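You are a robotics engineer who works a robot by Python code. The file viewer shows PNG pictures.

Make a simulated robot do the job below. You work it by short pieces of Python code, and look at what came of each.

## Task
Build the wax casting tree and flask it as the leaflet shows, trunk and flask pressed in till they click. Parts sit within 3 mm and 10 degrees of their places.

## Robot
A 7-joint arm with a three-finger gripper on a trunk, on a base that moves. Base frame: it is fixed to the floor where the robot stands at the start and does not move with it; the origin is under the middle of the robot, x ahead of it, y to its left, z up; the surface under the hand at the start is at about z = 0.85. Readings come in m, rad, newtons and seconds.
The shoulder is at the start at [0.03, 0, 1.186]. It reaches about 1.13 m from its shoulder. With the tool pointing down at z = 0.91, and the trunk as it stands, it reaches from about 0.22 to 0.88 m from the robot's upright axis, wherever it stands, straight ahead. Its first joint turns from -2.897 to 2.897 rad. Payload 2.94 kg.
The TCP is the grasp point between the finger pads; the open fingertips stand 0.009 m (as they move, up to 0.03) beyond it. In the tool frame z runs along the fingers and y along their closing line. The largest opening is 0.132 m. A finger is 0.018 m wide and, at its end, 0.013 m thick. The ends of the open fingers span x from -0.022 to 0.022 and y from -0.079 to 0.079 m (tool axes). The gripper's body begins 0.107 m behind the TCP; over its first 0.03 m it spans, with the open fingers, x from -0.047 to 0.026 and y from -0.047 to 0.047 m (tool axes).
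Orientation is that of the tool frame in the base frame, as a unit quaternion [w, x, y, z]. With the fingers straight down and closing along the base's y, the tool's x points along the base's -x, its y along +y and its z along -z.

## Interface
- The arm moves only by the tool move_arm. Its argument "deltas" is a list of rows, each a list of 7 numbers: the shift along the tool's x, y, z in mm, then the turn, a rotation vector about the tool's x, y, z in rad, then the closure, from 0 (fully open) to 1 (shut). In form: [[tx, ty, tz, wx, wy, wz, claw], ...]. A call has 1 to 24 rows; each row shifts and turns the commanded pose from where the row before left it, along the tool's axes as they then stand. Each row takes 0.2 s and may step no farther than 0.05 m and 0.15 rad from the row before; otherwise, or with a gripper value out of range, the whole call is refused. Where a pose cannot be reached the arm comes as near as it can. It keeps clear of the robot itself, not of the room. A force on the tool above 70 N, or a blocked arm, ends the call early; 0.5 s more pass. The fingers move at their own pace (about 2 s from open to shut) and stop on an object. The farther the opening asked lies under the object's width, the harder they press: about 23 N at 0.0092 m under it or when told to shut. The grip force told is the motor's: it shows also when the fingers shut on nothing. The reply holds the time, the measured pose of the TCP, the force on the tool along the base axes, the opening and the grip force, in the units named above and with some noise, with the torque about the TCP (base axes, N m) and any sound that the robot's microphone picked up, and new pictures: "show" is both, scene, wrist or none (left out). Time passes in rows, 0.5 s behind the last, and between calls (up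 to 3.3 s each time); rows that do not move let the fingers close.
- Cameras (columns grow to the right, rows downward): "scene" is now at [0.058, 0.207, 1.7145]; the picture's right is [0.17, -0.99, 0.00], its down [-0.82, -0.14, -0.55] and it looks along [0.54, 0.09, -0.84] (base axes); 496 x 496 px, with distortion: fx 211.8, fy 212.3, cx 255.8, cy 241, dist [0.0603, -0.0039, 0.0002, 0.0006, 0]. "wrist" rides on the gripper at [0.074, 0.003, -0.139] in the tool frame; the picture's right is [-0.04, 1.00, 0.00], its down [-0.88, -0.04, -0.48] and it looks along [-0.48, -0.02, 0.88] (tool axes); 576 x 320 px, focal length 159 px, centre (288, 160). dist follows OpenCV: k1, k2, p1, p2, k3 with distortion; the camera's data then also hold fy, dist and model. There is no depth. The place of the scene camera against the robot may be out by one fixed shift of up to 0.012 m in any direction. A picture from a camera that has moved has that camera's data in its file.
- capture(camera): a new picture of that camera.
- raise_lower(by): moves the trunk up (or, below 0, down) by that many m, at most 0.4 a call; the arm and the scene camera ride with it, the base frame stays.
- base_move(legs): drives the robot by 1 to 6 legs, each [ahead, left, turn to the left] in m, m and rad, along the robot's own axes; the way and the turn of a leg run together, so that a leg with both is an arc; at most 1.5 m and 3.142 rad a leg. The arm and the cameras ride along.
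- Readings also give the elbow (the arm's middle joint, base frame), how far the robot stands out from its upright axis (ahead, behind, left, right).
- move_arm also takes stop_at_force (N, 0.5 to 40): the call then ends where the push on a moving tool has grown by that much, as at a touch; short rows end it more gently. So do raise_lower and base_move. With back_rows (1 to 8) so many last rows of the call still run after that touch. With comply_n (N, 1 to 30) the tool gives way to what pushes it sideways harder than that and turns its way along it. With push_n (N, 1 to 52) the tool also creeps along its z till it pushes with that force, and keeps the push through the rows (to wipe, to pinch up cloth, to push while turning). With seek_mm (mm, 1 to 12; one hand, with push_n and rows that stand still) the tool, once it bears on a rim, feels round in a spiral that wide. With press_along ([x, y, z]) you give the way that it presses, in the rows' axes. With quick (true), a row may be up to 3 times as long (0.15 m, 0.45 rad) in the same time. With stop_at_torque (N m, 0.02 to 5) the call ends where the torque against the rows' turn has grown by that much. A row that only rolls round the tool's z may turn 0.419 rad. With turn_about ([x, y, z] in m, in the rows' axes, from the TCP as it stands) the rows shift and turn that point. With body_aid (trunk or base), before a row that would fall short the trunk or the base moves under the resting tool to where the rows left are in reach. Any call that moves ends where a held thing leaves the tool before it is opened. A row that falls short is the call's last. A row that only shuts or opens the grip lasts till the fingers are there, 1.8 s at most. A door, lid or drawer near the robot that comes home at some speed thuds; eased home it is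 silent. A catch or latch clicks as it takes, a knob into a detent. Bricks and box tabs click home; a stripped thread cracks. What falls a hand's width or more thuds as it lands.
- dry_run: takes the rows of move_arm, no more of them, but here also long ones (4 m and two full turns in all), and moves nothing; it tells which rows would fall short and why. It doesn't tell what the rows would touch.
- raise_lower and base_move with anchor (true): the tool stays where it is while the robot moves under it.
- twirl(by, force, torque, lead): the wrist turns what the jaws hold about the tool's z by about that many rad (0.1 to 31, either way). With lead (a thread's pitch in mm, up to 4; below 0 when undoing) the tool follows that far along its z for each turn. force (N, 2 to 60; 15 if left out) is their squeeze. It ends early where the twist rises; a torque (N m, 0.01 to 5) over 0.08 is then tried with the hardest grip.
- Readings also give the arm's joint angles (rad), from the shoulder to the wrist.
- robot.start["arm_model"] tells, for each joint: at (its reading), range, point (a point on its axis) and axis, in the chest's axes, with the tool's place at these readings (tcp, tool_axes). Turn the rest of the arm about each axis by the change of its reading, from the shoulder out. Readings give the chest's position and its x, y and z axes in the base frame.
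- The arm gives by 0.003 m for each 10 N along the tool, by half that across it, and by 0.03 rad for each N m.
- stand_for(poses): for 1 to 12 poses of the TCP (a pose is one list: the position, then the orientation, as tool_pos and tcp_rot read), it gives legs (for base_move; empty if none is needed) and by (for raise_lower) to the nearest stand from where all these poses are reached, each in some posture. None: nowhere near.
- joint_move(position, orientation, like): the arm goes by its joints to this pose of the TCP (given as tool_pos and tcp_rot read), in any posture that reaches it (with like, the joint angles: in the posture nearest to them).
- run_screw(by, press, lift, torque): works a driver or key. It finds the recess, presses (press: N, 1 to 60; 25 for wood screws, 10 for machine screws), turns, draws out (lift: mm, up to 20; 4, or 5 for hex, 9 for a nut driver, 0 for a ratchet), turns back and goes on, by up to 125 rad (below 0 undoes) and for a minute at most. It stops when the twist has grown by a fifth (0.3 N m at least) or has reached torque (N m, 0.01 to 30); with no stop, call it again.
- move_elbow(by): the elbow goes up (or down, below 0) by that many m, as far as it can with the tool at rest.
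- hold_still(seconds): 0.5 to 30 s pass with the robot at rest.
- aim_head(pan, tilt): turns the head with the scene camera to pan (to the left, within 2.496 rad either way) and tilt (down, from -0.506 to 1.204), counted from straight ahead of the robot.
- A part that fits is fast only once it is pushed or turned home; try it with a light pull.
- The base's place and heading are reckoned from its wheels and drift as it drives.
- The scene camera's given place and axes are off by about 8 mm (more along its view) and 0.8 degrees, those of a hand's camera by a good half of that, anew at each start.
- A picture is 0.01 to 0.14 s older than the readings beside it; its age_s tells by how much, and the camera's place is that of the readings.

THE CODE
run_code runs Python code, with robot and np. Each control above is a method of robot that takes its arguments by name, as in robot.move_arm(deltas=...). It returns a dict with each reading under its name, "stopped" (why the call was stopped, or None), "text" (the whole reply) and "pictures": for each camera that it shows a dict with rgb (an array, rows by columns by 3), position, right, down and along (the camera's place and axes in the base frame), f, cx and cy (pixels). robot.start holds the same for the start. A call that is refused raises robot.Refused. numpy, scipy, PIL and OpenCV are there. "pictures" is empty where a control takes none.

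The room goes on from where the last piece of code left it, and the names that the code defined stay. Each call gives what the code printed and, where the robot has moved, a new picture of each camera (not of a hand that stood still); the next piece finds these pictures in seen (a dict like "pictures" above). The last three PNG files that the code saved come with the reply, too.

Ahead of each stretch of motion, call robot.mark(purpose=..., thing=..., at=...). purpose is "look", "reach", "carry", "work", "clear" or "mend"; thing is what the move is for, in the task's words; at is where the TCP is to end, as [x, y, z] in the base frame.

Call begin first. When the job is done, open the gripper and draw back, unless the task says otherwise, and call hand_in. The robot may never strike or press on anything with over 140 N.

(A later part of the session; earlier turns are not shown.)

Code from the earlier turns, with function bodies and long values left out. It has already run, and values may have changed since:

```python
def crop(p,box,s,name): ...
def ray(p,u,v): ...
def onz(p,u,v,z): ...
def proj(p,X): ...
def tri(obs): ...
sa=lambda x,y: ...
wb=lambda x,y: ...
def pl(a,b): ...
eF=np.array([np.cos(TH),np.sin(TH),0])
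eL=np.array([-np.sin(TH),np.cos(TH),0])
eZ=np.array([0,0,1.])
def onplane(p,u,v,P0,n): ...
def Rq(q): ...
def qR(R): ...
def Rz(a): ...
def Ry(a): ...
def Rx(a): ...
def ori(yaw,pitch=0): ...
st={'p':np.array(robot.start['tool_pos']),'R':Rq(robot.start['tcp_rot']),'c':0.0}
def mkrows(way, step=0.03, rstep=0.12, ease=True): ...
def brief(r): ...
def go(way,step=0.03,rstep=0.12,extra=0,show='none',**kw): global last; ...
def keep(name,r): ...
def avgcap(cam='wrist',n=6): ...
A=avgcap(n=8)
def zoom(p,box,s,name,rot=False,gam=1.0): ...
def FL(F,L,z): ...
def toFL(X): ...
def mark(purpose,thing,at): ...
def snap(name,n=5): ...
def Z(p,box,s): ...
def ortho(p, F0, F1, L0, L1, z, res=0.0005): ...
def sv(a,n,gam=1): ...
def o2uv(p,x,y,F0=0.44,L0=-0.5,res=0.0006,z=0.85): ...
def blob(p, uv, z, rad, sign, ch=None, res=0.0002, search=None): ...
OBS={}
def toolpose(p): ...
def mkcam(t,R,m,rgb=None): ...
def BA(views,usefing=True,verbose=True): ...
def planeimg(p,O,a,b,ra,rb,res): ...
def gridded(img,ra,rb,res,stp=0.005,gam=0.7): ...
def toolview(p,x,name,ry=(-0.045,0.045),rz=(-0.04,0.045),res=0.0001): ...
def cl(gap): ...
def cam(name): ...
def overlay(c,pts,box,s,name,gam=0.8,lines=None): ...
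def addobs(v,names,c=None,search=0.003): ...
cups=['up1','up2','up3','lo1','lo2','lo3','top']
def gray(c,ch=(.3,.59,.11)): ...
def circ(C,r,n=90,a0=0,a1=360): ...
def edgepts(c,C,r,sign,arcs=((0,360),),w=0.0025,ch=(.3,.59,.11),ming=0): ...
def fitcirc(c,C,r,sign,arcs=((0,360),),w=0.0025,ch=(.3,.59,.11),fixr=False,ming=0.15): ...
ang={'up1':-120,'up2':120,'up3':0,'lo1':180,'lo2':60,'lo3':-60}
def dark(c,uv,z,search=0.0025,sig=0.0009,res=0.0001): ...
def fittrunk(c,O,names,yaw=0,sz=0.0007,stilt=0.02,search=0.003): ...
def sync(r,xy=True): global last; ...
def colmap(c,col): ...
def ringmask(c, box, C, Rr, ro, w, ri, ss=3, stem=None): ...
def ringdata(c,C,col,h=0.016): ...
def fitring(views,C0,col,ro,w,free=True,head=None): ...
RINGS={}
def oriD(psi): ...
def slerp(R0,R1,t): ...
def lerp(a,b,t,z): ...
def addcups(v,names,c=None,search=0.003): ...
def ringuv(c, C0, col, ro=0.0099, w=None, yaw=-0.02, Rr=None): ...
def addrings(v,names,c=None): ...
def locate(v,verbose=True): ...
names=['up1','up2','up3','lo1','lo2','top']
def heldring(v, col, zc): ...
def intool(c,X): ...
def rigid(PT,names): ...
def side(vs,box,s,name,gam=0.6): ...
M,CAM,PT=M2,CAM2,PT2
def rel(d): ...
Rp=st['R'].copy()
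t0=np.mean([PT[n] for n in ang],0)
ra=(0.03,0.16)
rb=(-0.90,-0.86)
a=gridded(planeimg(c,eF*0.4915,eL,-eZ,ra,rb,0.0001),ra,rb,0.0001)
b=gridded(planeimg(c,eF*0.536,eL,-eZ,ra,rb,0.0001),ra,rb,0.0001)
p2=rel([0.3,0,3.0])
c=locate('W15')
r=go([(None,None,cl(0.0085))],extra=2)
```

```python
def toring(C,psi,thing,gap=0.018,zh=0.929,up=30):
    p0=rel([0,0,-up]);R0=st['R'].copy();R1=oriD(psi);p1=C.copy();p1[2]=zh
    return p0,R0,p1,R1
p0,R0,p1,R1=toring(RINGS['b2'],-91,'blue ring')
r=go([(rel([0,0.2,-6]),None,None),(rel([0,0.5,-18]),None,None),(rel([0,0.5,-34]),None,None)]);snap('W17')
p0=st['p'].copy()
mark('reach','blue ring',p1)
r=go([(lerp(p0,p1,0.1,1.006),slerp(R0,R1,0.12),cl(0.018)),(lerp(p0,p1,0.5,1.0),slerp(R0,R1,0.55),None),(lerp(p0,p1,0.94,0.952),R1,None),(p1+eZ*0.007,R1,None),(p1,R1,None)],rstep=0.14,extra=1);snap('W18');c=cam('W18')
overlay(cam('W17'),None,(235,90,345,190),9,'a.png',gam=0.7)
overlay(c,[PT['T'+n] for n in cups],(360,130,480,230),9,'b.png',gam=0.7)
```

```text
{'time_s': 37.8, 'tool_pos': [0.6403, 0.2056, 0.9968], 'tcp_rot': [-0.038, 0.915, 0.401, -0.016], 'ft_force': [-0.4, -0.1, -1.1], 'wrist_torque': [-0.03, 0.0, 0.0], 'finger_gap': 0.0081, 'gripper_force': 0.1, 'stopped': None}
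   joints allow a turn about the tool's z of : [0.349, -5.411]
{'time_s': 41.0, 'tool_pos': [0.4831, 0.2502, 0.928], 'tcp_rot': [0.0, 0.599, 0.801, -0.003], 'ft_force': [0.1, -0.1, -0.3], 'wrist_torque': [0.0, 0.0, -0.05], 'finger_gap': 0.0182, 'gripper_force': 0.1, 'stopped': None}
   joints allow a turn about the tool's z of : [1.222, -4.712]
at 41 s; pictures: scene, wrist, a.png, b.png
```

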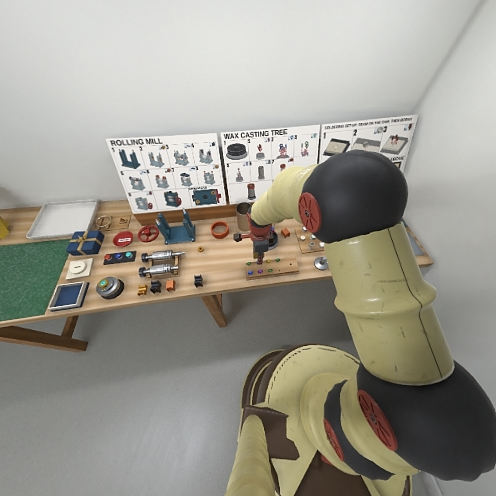

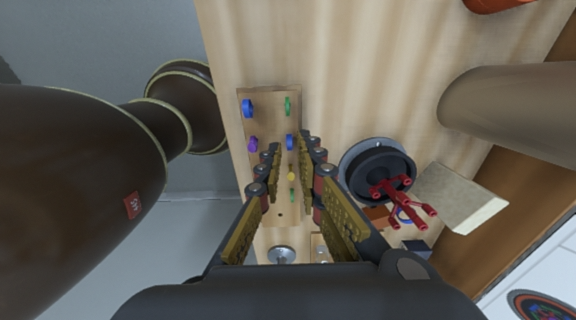

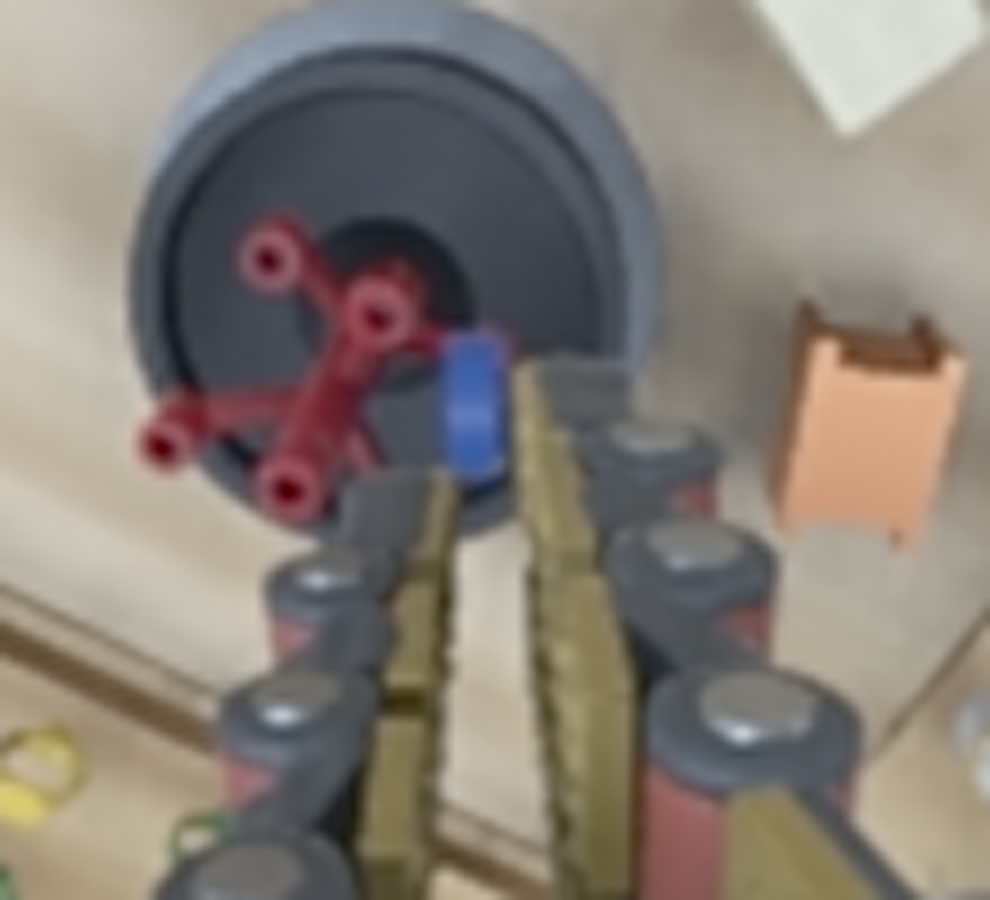

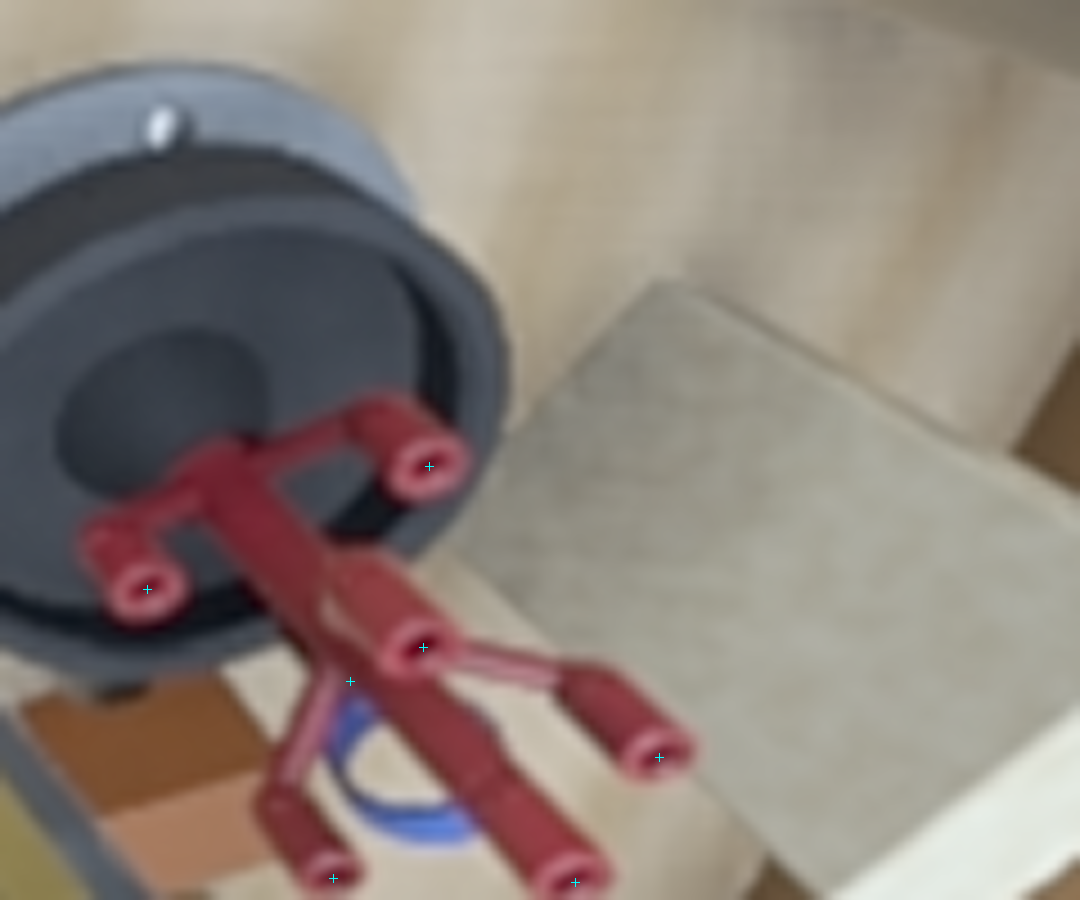

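```python
addcups('W17',['lo2','up2','up3','top']);addobs('W17',['j1','j2','j3','j4','j5']);locate('W17')
addcups('W18',['lo1','lo2','up1','up2','up3','top']);addrings('W18',['b3','g3','b2']);c=locate('W18')
TO,TW=rigid(PT,names)
def ringlines(C,a,w,ro=0.0099):
    n=FL(np.cos(a),np.sin(a),0);s=np.cross(eZ,n);t=np.linspace(0,2*np.pi,60)
    return [C+n*k*w/2+ro*(np.cos(t)[:,None]*s+np.sin(t)[:,None]*eZ) for k in(-1,1)]
for h,n in [(0.0135,'a'),(0.0162,'b')]:
    overlay(c,None,(388,198,424,230),25,n+'.png',lines=ringlines(PT['Tlo3']+eZ*h,np.radians(-60),0.0067))
print(intool(c,RINGS['b2'])*1000);H=heldring('W18','blue',c['t'][2]-0.8827)
c=CAM['W17'];overlay(c,None,(270,115,305,150),25,'c.png',lines=ringlines(PT['Tlo3']+eZ*0.0135,np.radians(-60),0.0067))
```

```text
W17 corr [-0.5879 -0.5262  0.7296 -2.4553  0.549  -1.2123] {'j1': 0.29, 'j2': 0.25, 'j3': 0.22, 'j4': 0.42, 'j5': 0.05, 'Tup2': 0.05, 'Tup3': 0.35, 'Tlo2': 0.25, 'Ttop': 0.1}
skip W18 b2 0.12571099400520325
W18 corr [ 0.3456 -0.302  -0.1092 -0.1515  0.1659 -0.3045] {'Tup1': 0.43, 'Tup2': 0.18, 'Tup3': 0.15, 'Tlo1': 0.1, 'Tlo2': 0.07, 'Ttop': 0.38, 'b3': 0.18, 'g3': 0.13}
tree [0.6598 0.0309 0.9125] [ 0.0001  0.0018 -0.0049] 0.3583294101826083
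[ 1.7095  0.6589 46.4635]
held [ 1.543   0.75   45.8492] r 9.430322512642702 w 8.29999999999995
at 41 s; pictures: a.png, b.png, c.png
```

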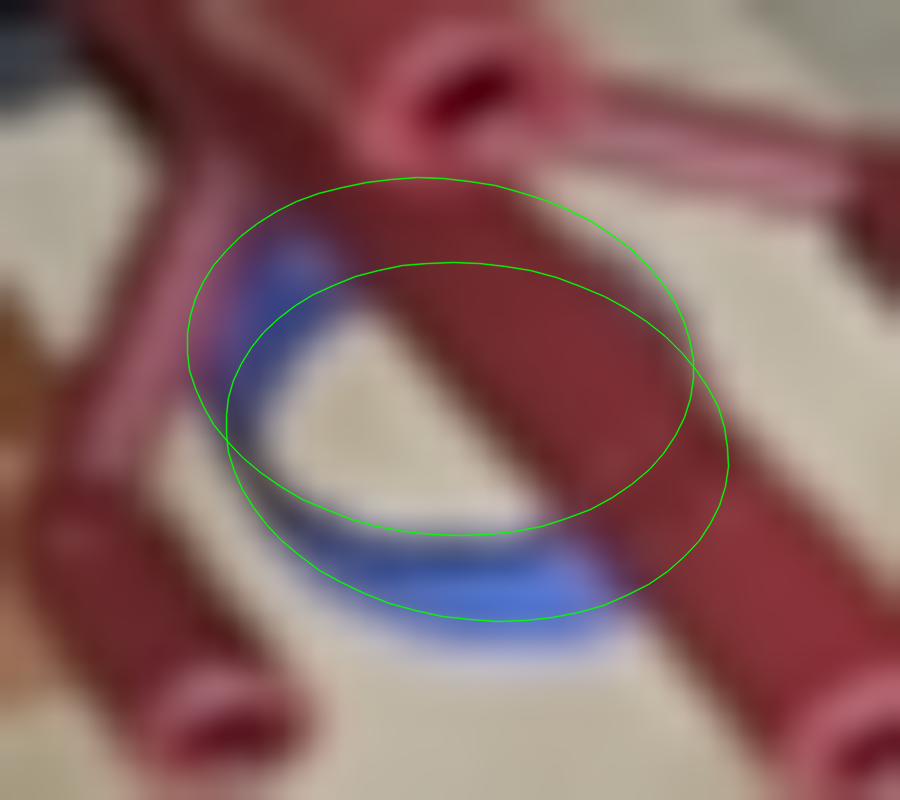

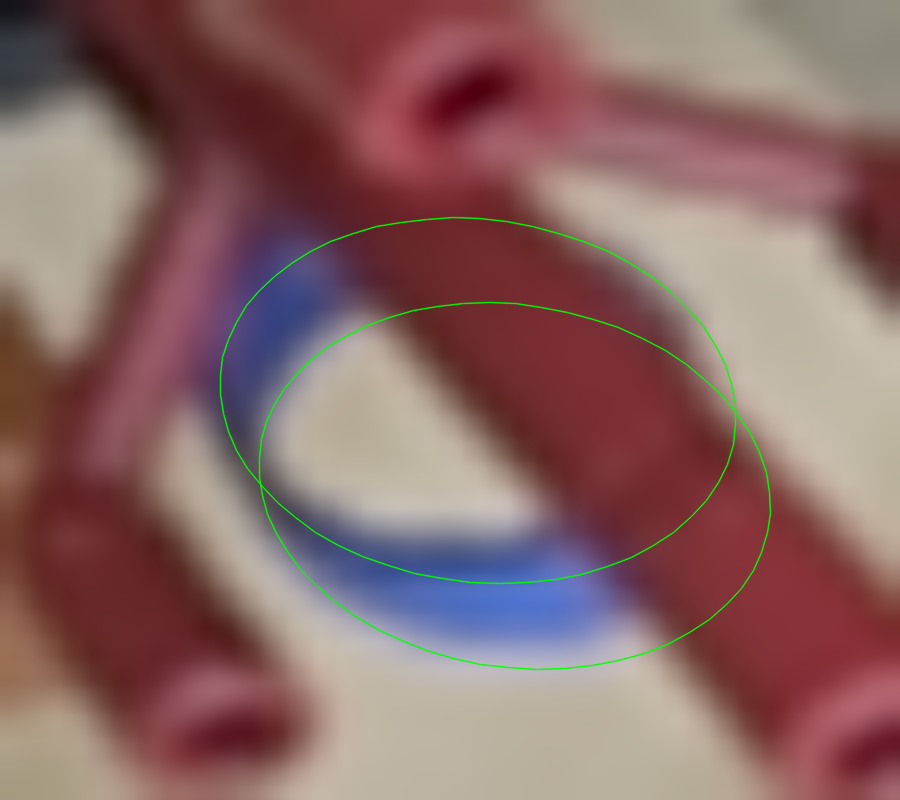

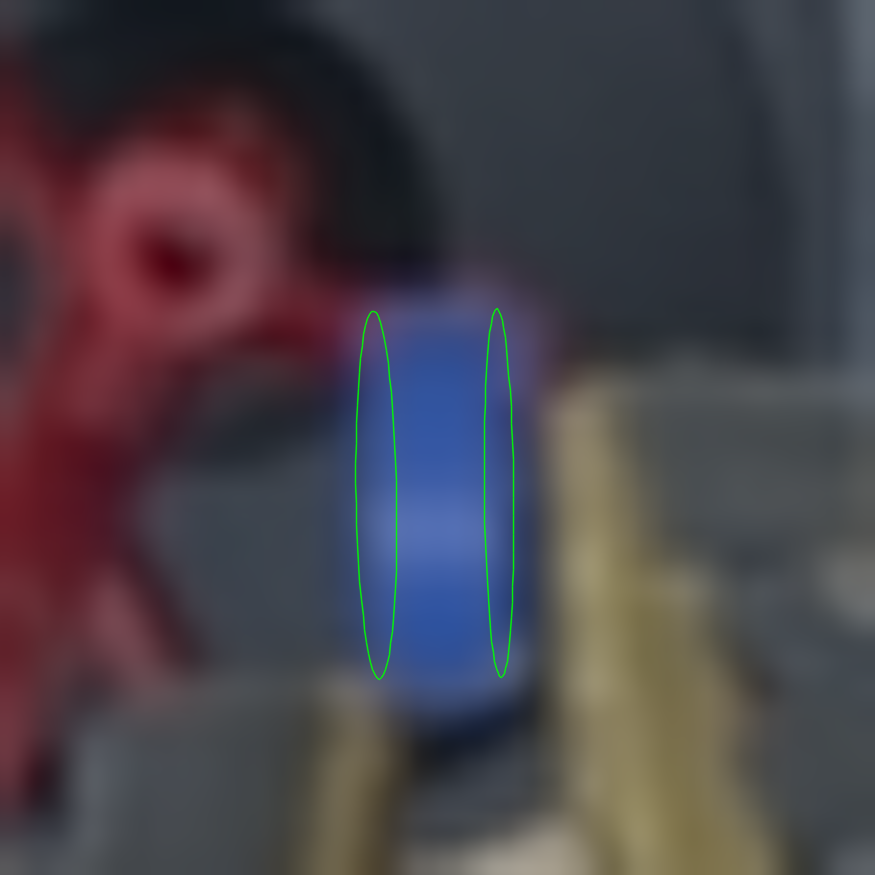

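```python
pg=rel([1.5,0.6,10.9]);mark('reach','blue ring',pg)
r=go([(pg,None,None),(None,None,1.0)],step=0.006,extra=1);snap('W19')
addcups('W19',['lo1','lo2','up1','up2','up3','top']);addrings('W19',['b3','g3']);c=locate('W19')
print(intool(c,RINGS['b2'])*1000);zc2=c['t'][2]-0.8827;H=heldring('W19','blue',zc2)
side(['W11','W19'],(272,122,306,166),18,'a.png');print(toFL(c['t']-st['p'])*1000)
```

```text
{'time_s': 42.8, 'tool_pos': [0.4845, 0.2519, 0.9176], 'tcp_rot': [0.003, 0.599, 0.801, 0.0], 'ft_force': [0.2, 0.2, -1.0], 'wrist_torque': [-0.01, 0.03, 0.0], 'finger_gap': 0.0067, 'gripper_force': 23.3, 'stopped': None}
   mean force : [-0.16, -0.14, 0.44]
   joints allow a turn about the tool's z of : [1.222, -4.712]
W19 corr [-0.1093 -0.3573  0.1994 -0.1829  0.176   1.0751] {'Tup1': 0.72, 'Tup2': 0.11, 'Tup3': 0.35, 'Tlo1': 0.07, 'Tlo2': 0.07, 'Ttop': 0.04, 'b3': 0.17, 'g3': 0.07}
[ 0.1396 -0.8476 35.919 ]
held [ 0.0669  0.25   35.3001] r 9.320615614777155 w 6.099999999999963
[ 0.1124 -1.4393 -0.0999]
at 43 s; pictures: scene, wrist, a.png
```

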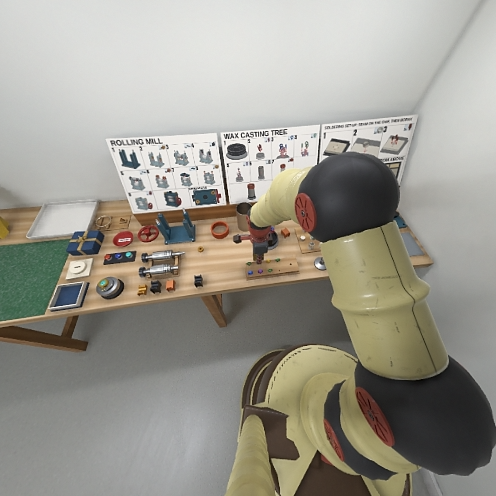

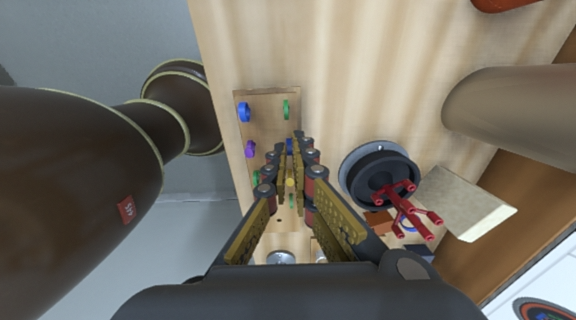

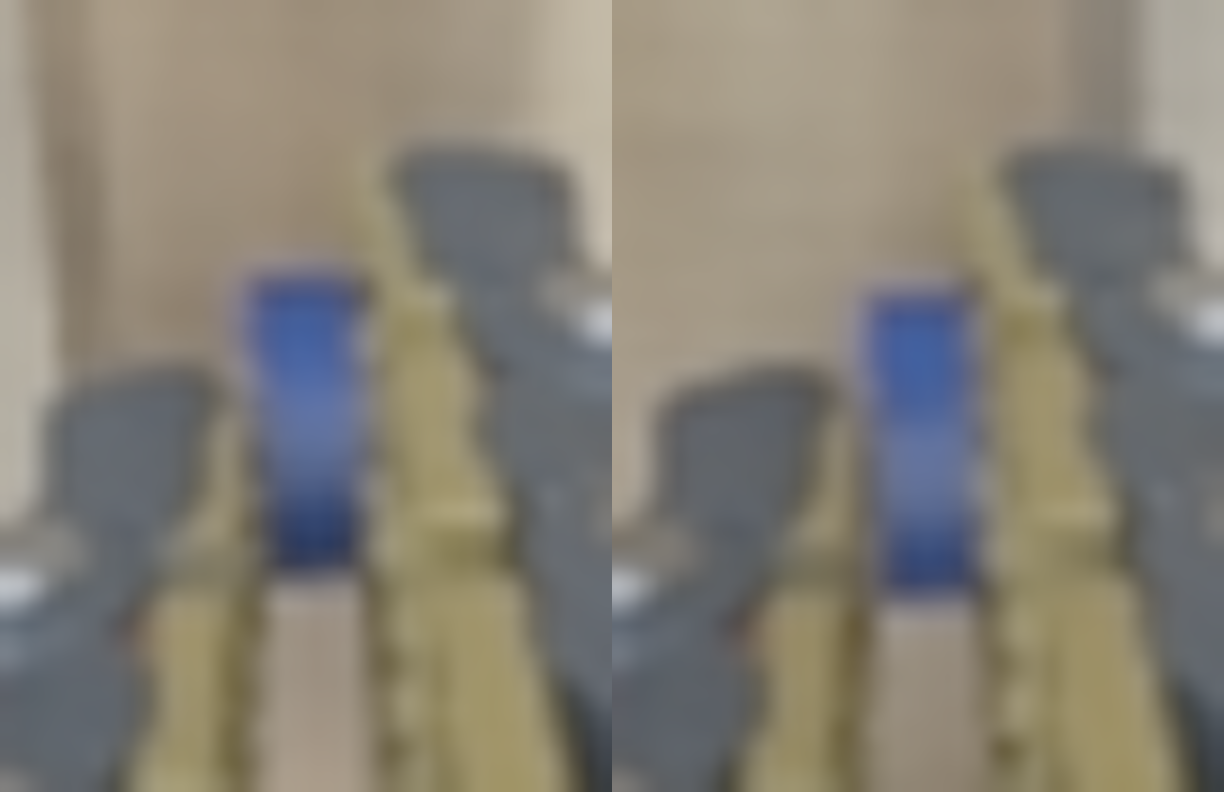

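```python
tyaw=np.degrees(TW[2])
def carry(cup,psi,tilt,H,thing,hover=0.028,ztr=1.012,bias=np.zeros(3),n_up=0.03):
    Rp=oriD(psi+tyaw)@Rx(np.radians(tilt))
    ph=PT['T'+cup]-Rp@np.array([H[0],0,H[2]+hover])-bias
    p0=st['p'].copy();R0=st['R'].copy();pa=ph+Rp[:,2]/Rp[2,2]*(ztr-0.006-ph[2])
    mark('carry',thing,ph+Rp[:,2]*(hover-0.015))
    return go([(p0+eZ*0.005,None,None),(p0+eZ*0.018,None,None),(lerp(p0,pa,0.1,0.5*(p0[2]+ztr)+0.008),slerp(R0,Rp,0.2),None),(lerp(p0,pa,0.45,ztr-0.003),slerp(R0,Rp,0.65),None),(lerp(p0,pa,0.92,ztr),Rp,None),(pa,None,None),(pa+(ph-pa)*0.5,None,None),(pa+(ph-pa)*0.82,None,None),(pa+(ph-pa)*0.95,None,None),(ph,None,None)],rstep=0.14,extra=1)
r=carry('lo2',-30,5.5,H,'blue ring',bias=FL(0,-0.0005,0));snap('W20');c=cam('W20')
overlay(c,[PT['T'+n] for n in cups],(235,90,345,190),9,'a.png',gam=0.7)
print(intool(c,PT['Tlo2'])*1000)
```

```text
{'time_s': 46.3, 'tool_pos': [0.6267, 0.2538, 0.9762], 'tcp_rot': [-0.004, 0.113, 0.992, -0.05], 'ft_force': [0.2, -0.4, -0.5], 'wrist_torque': [0.03, 0.02, 0.0], 'finger_gap': 0.0065, 'gripper_force': 23.0, 'stopped': None}
   joints allow a turn about the tool's z of : [2.269, -3.665]
[-0.6535  0.6702 63.8053]
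at 46 s; pictures: scene, wrist, a.png
```

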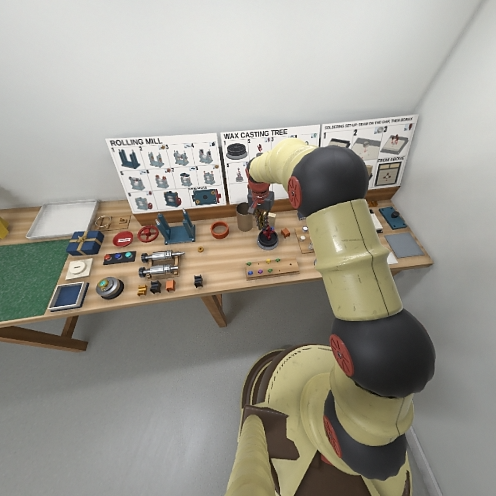

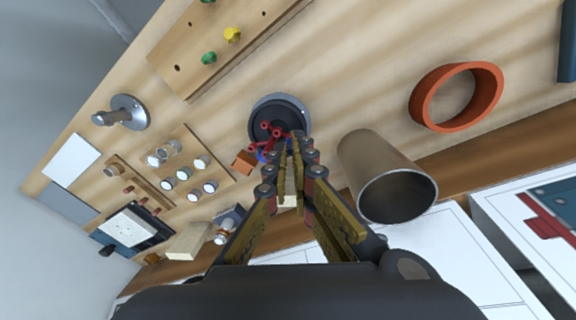

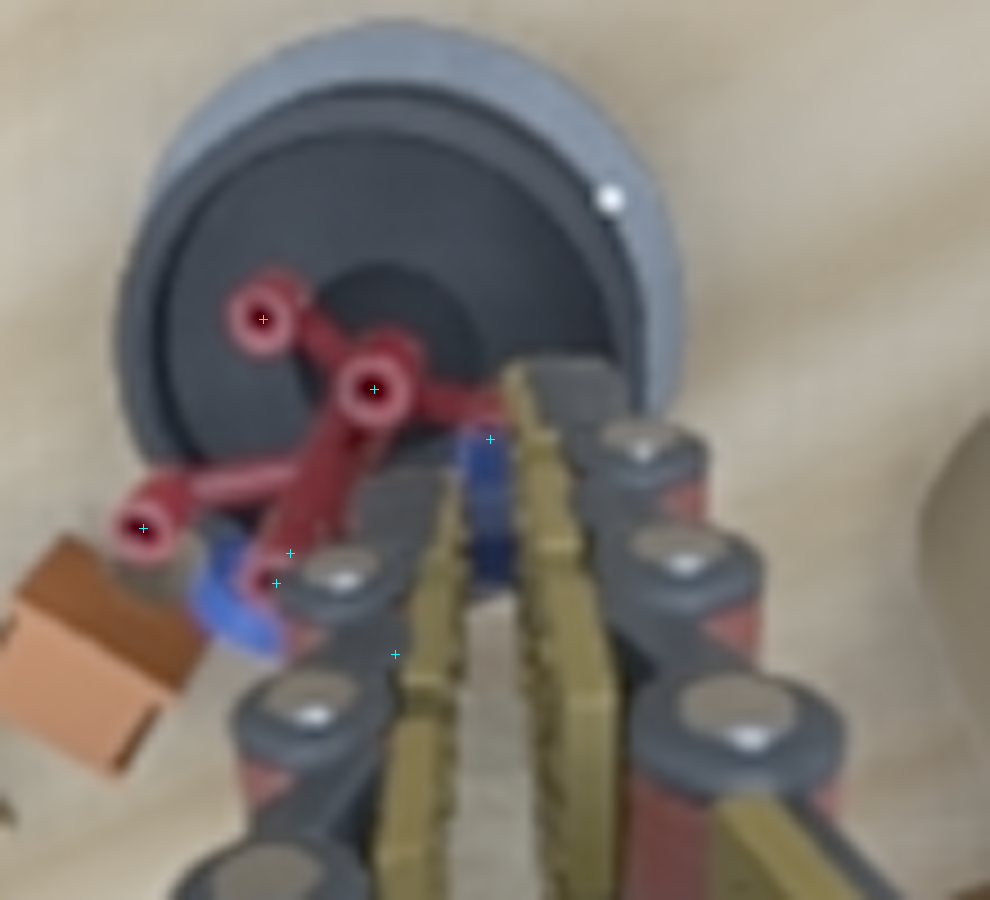

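```python
JJ=['j1','j2','j3','j4','j5']
addcups('W20',['lo1','up2','up1']);addobs('W20',JJ+['rhole']);addrings('W20',['g1']);c=locate('W20')
print(intool(c,PT['Tlo2'])*1000,intool(c,PT['Ttop'])*1000);heldring('W20','blue',zc2)
side(['W19','W20','W13'],(272,122,306,166),14,'a.png')
```

```text
W20 corr [ 0.0842  0.2876  0.1544 -0.4772  1.1838  0.6892] {'j1': 0.27, 'j2': 0.13, 'j3': 0.02, 'j4': 0.17, 'j5': 0.17, 'rhole': 0.91, 'Tup1': 0.26, 'Tup2': 0.13, 'Tlo1': 0.16, 'g1': 0.23}
[-0.6978  0.434  63.9877] [ -0.8417 -25.703   18.4115]
held [ 0.479   0.25   35.3001] r 9.603427767705895 w 5.0999999999999694
at 46 s; pictures: a.png
```

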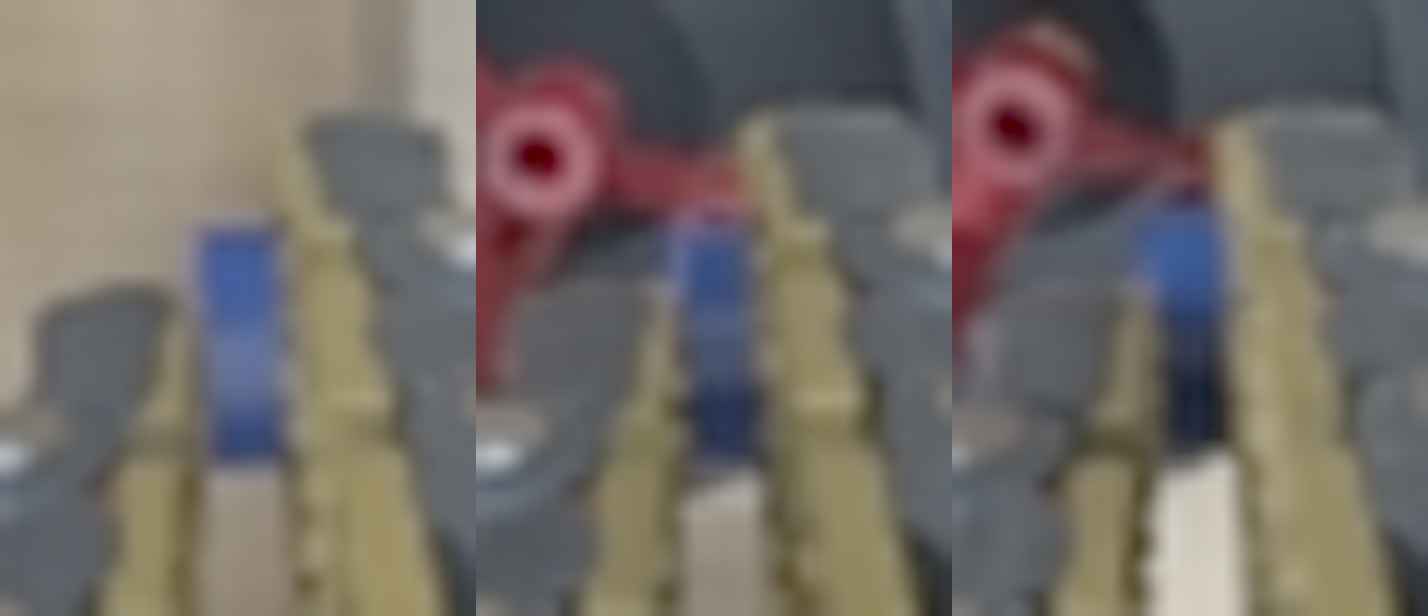

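```python
Rp=st['R'].copy()
p1=rel([-0.7,0.35,2.5]);p2=rel([-0.7,0.35,7.5]);p3=p2-eZ*0.0052
mark('carry','blue ring',p3)
r=go([(p1,None,None),(p2,None,None),(p3,None,None)],step=0.0026,extra=2,stop_at_force=3);snap('W21')
addcups('W21',['lo1','up2','up1']);addobs('W21',JJ);c=locate('W21')
print(intool(c,PT['Tlo2'])*1000,intool(c,PT['Ttop'])*1000)
side(['W20','W21','W15'],(255,122,306,172),10,'a.png')
```

```text
{'time_s': 48.1, 'tool_pos': [0.6265, 0.2531, 0.9698], 'tcp_rot': [-0.005, 0.113, 0.992, -0.05], 'ft_force': [-0.7, 0.2, -0.4], 'wrist_torque': [0.01, 0.05, 0.0], 'finger_gap': 0.0065, 'gripper_force': 22.6, 'stopped': "stopped in row 6: the force on the tool changed by as much as was asked; the commanded pose now lies on the row's line, as far along as the tool got"}
   joints allow a turn about the tool's z of : [2.269, -3.665]
   stopped in row 6 : the force on the tool changed by as much as was asked; the commanded pose now lies on the row's line, as far along as the tool got
W21 corr [ 0.4488  0.5942 -0.6435  0.8153 -0.4863  0.6971] {'j1': 0.22, 'j2': 0.13, 'j3': 0.15, 'j4': 0.07, 'j5': 0.01, 'Tup1': 0.03, 'Tup2': 0.23, 'Tlo1': 0.23}
[ 0.6178 -0.416  56.2707] [  0.4037 -26.4917  10.6596]
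at 48 s; pictures: scene, wrist, a.png
```

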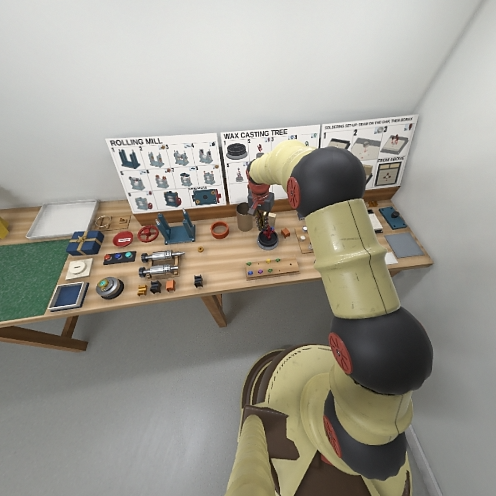

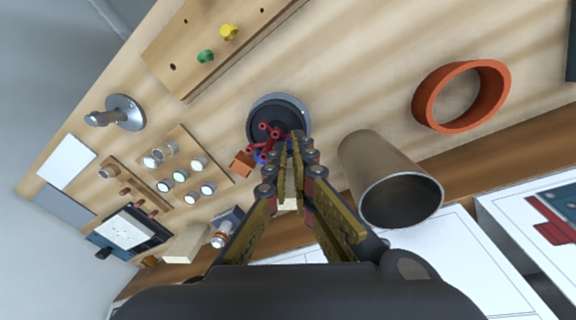

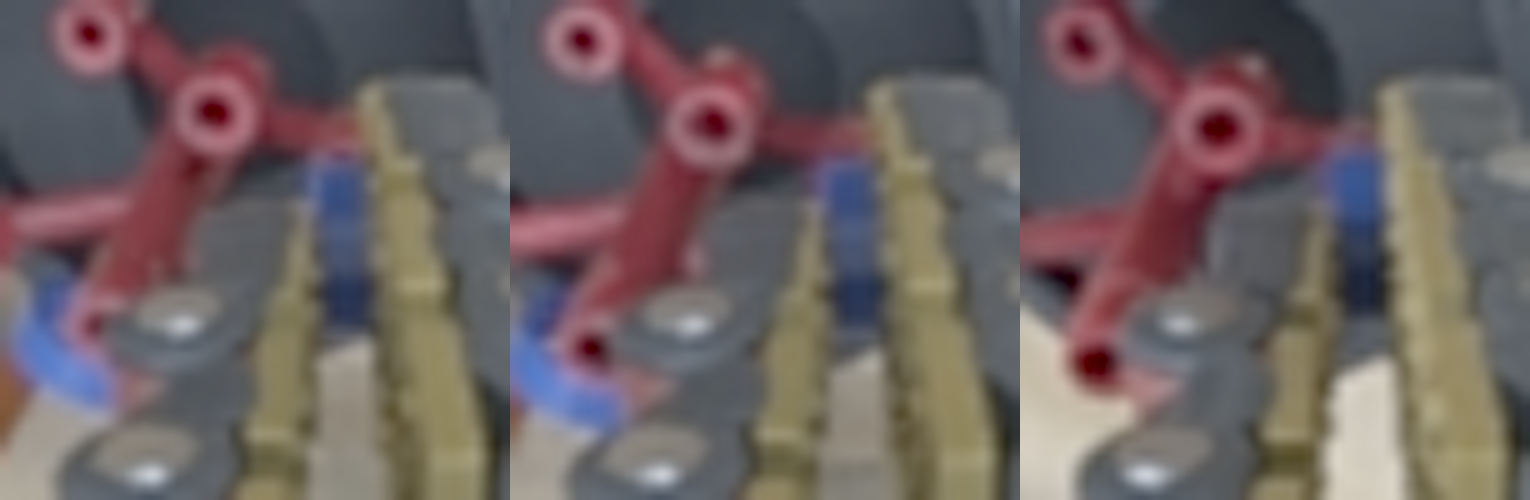

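```python
st['R']=Rp;st['p']=CAM['W21']['t'].copy()
p1=rel([0.4,-0.6,0.1]);p3=p1-eZ*0.005
r=go([(p1,None,None),(None,None,None),(p3,None,None)],step=0.0013,extra=2,stop_at_force=3);snap('W22')
addcups('W22',['lo1','up2','up1']);addobs('W22',JJ);c=locate('W22')
print(intool(c,PT['Tlo2'])*1000,intool(c,PT['Ttop'])*1000)
side(['W21','W22','W15'],(255,122,306,172),10,'a.png')
```

```text
{'time_s': 49.5, 'tool_pos': [0.6261, 0.2527, 0.9694], 'tcp_rot': [-0.004, 0.112, 0.992, -0.049], 'ft_force': [-0.6, 0.6, 0.1], 'wrist_torque': [0.07, 0.03, 0.01], 'finger_gap': 0.0065, 'gripper_force': 22.3, 'stopped': "stopped in row 5: the force on the tool changed by as much as was asked; the commanded pose now lies on the row's line, as far along as the tool got"}
   joints allow a turn about the tool's z of : [2.269, -3.665]
   stopped in row 5 : the force on the tool changed by as much as was asked; the commanded pose now lies on the row's line, as far along as the tool got
W22 corr [-0.2826  0.5967 -0.6258  0.3858 -0.4475  1.568 ] {'j1': 0.21, 'j2': 0.03, 'j3': 0.06, 'j4': 0.05, 'j5': 0.11, 'Tup1': 0.07, 'Tup2': 0.26, 'Tlo1': 0.24}
[ 0.2208 -0.1346 56.1775] [  0.0705 -26.1439  10.5282]
at 50 s; pictures: scene, wrist, a.png
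```

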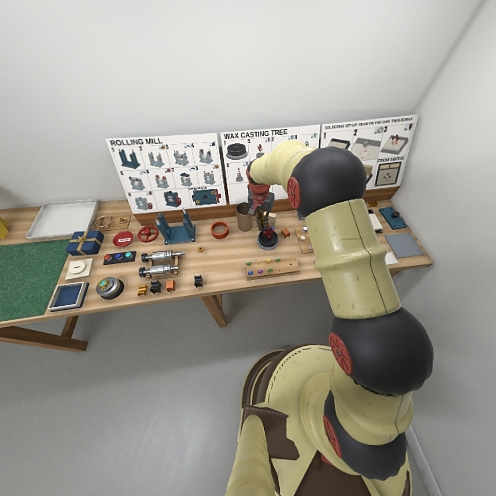

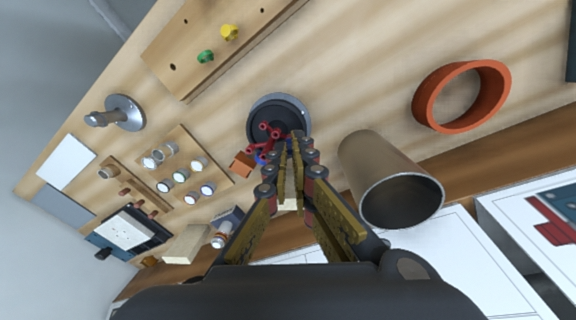

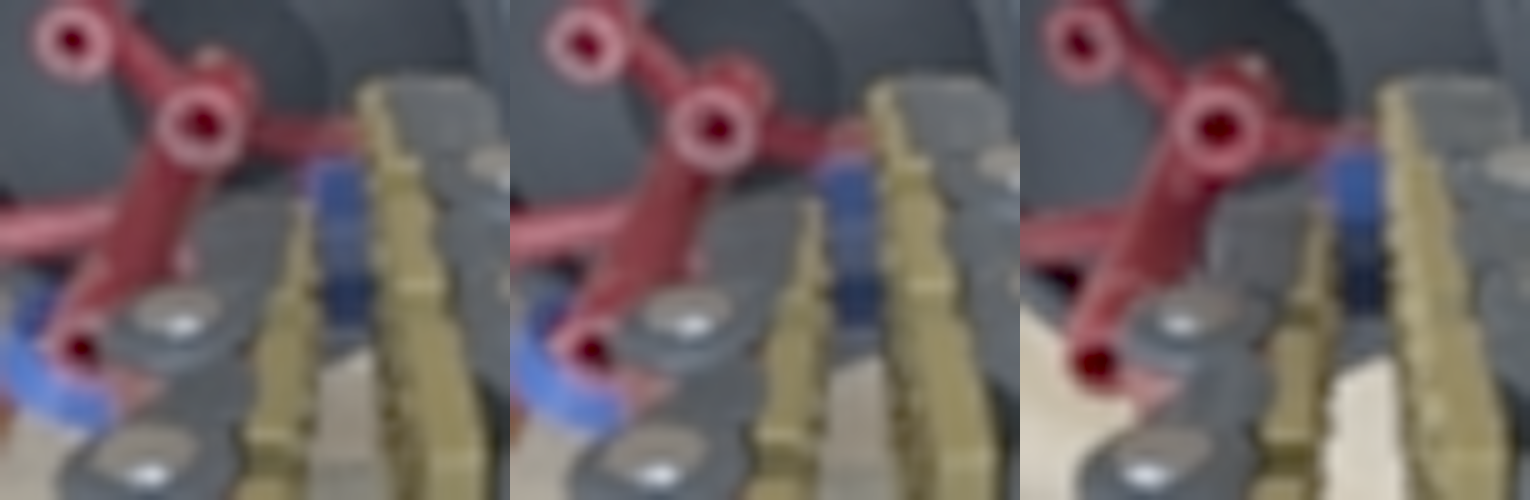

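```python
r=robot.move_arm(deltas=[[0]*6+[1.0]]*3,push_n=3,seek_mm=1.5);last=r;print(r['text']);snap('W23')
addcups('W23',['lo1','up2','up1']);addobs('W23',JJ);c=locate('W23')
print(intool(c,PT['Tlo2'])*1000,intool(c,PT['Ttop'])*1000)
side(['W22','W23','W15'],(255,122,306,172),10,'a.png')
```

```text
time_s: 56.1
tool_pos: [0.6267, 0.2528, 0.9646]
tcp_rot: [-0.003, 0.113, 0.992, -0.052]
ft_force: [-0.2, -1.1, 0.1]
mean force: [-0.39, 0.44, 2.55]
wrist_torque: [-0.03, -0.06, 0.0]
finger_gap: 0.0
gripper_force: 19.7
joint angles: [-0.435, 0.506, 0.466, 1.309, -0.106, 0.918, 0.731]
elbow: [0.3215, 0.1342, 1.4744]
joints allow a turn about the tool's z of: [2.269, -3.665]
the tool went since the first touch: [0.0001, 0.0001, 0.0011]
trunk travel left (down, up): [-0.25, 0.29]
robot x, y, heading: [0.0027, -0.0018, 0.002]
stands out: [0.696, 0.27, 0.342, 0.27]
chest position: [0.0064, 0.0038, 1.1853]
chest axes: [[1.0, 0.0, -0.0051], [0.0, 1.0, -0.003], [0.0051, 0.003, 1.0]]
head pan, tilt: [0.166, 0.986]
stopped in row 3: the held thing left the tool; the commanded pose is now the measured one
W23 corr [ 0.0279  0.0643 -0.1865  0.1261 -0.4582  0.3875] {'j1': 0.27, 'j2': 0.17, 'j3': 0.15, 'j4': 0.36, 'j5': 0.14, 'Tup1': 0.18, 'Tup2': 0.16, 'Tlo1': 0.22}
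[ 0.4241  0.295  51.824 ] [  0.0803 -26.0655   6.3777]
at 56 s; pictures: scene, wrist, a.png
```

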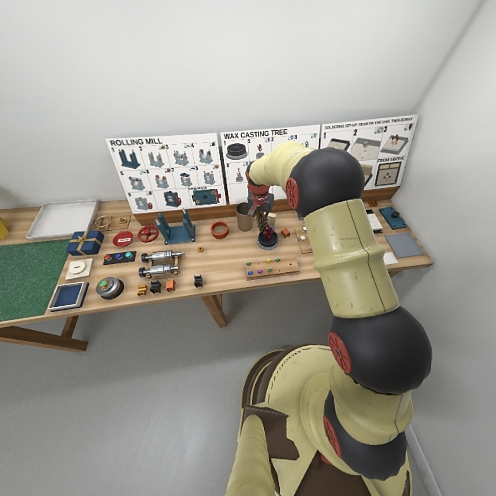

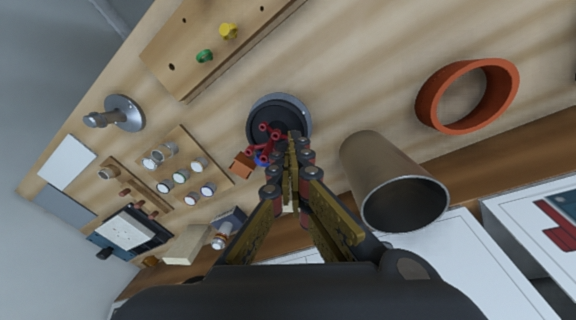

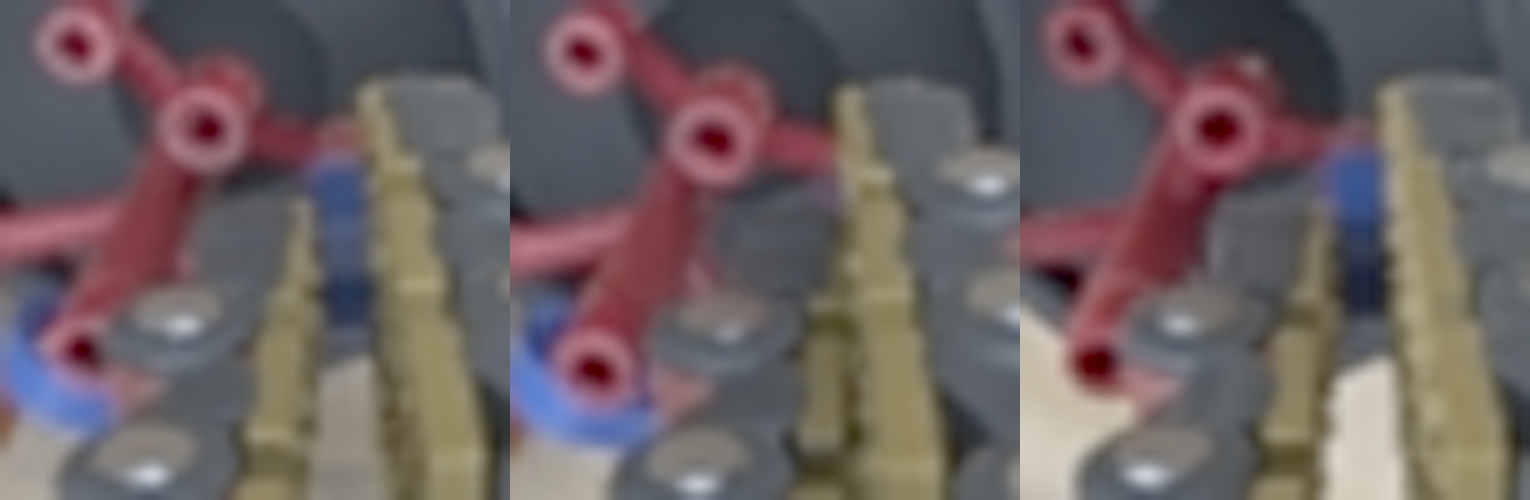

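```python
st['R']=CAM['W23']['R'].copy();st['p']=CAM['W23']['t'].copy()
mark('clear','blue ring',rel([0,0,-32]))
r=go([(rel([0,0,-6]),None,None),(rel([0,0.3,-18]),None,cl(0.008)),(rel([0,0.5,-32]),None,None)]);snap('W24');c=cam('W24')
overlay(c,None,(235,90,345,190),9,'a.png',gam=0.7,lines=ringlines(PT['Tlo2']+eZ*0.0135,np.radians(60),0.0067))
```

```text
{'time_s': 57.4, 'tool_pos': [0.6266, 0.2561, 0.9951], 'tcp_rot': [-0.004, 0.113, 0.992, -0.053], 'ft_force': [-0.3, -0.7, 0.1], 'wrist_torque': [-0.01, 0.0, 0.04], 'finger_gap': 0.0079, 'gripper_force': 0.1, 'stopped': None}
   joints allow a turn about the tool's z of : [2.269, -3.665]
at 57 s; pictures: scene, wrist, a.png
```

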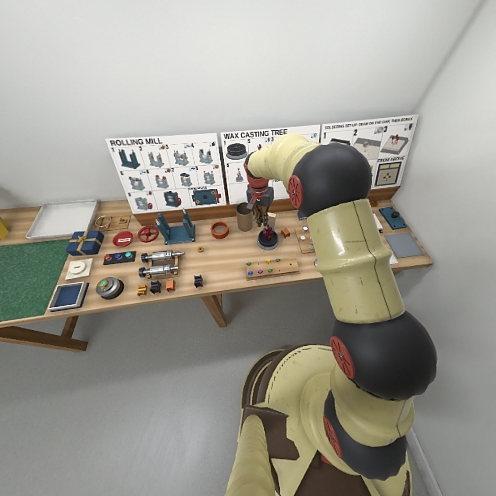

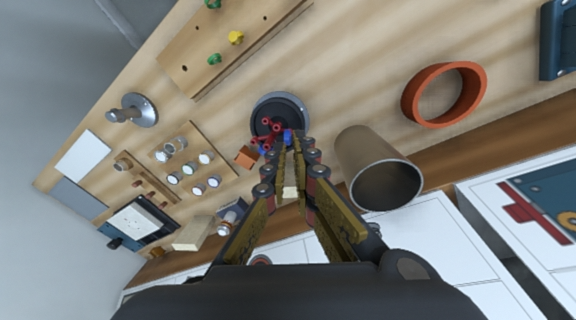

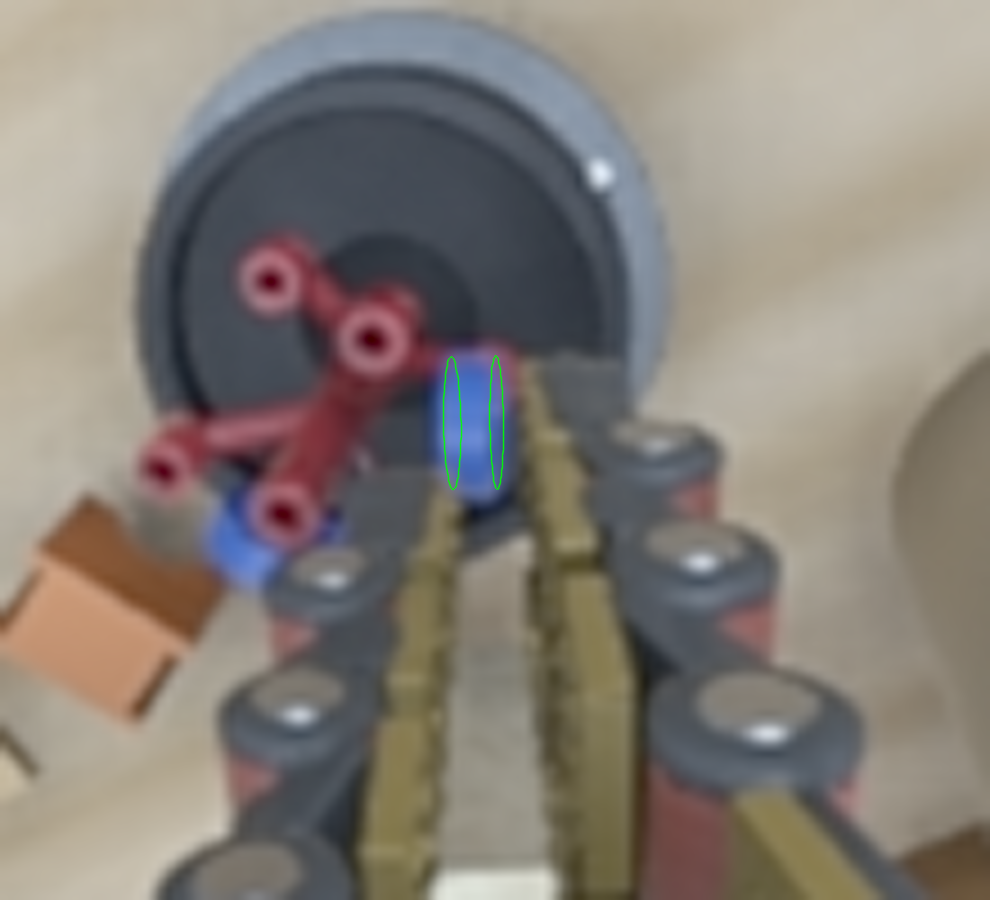

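```python
def toring(C,psi,thing,gap=0.018,zh=0.928,ztr=1.004):
    p0=st['p'].copy();R0=st['R'].copy();R1=oriD(psi);p1=C.copy();p1[2]=zh
    mark('reach',thing,p1-eZ*0.011)
    return go([(lerp(p0,p1,0.1,ztr),slerp(R0,R1,0.1),cl(gap)),(lerp(p0,p1,0.5,ztr-0.004),slerp(R0,R1,0.55),None),(lerp(p0,p1,0.94,zh+0.024),R1,None),(p1+eZ*0.007,R1,None),(p1,R1,None)],rstep=0.145,extra=1)
r=toring(RINGS['b3'],89,'blue ring');snap('W25');c=cam('W25')
overlay(c,[PT['T'+n] for n in cups]+[RINGS[n] for n in ['b3','g1','g2','g3']]+[PT['yel']],(20,0,380,200),4,'a.png',gam=0.7)
print(intool(c,RINGS['b3'])*1000)
```

```text
{'time_s': 61.5, 'tool_pos': [0.4278, 0.2793, 0.9282], 'tcp_rot': [-0.002, 0.801, -0.598, 0.0], 'ft_force': [-0.4, 0.2, -0.2], 'wrist_torque': [0.02, 0.02, -0.02], 'finger_gap': 0.0179, 'gripper_force': 0.0, 'stopped': None}
   joints allow a turn about the tool's z of : [4.189, -1.745]
[ 1.8147 -0.011  45.5948]
at 61 s; pictures: scene, wrist, a.png
```

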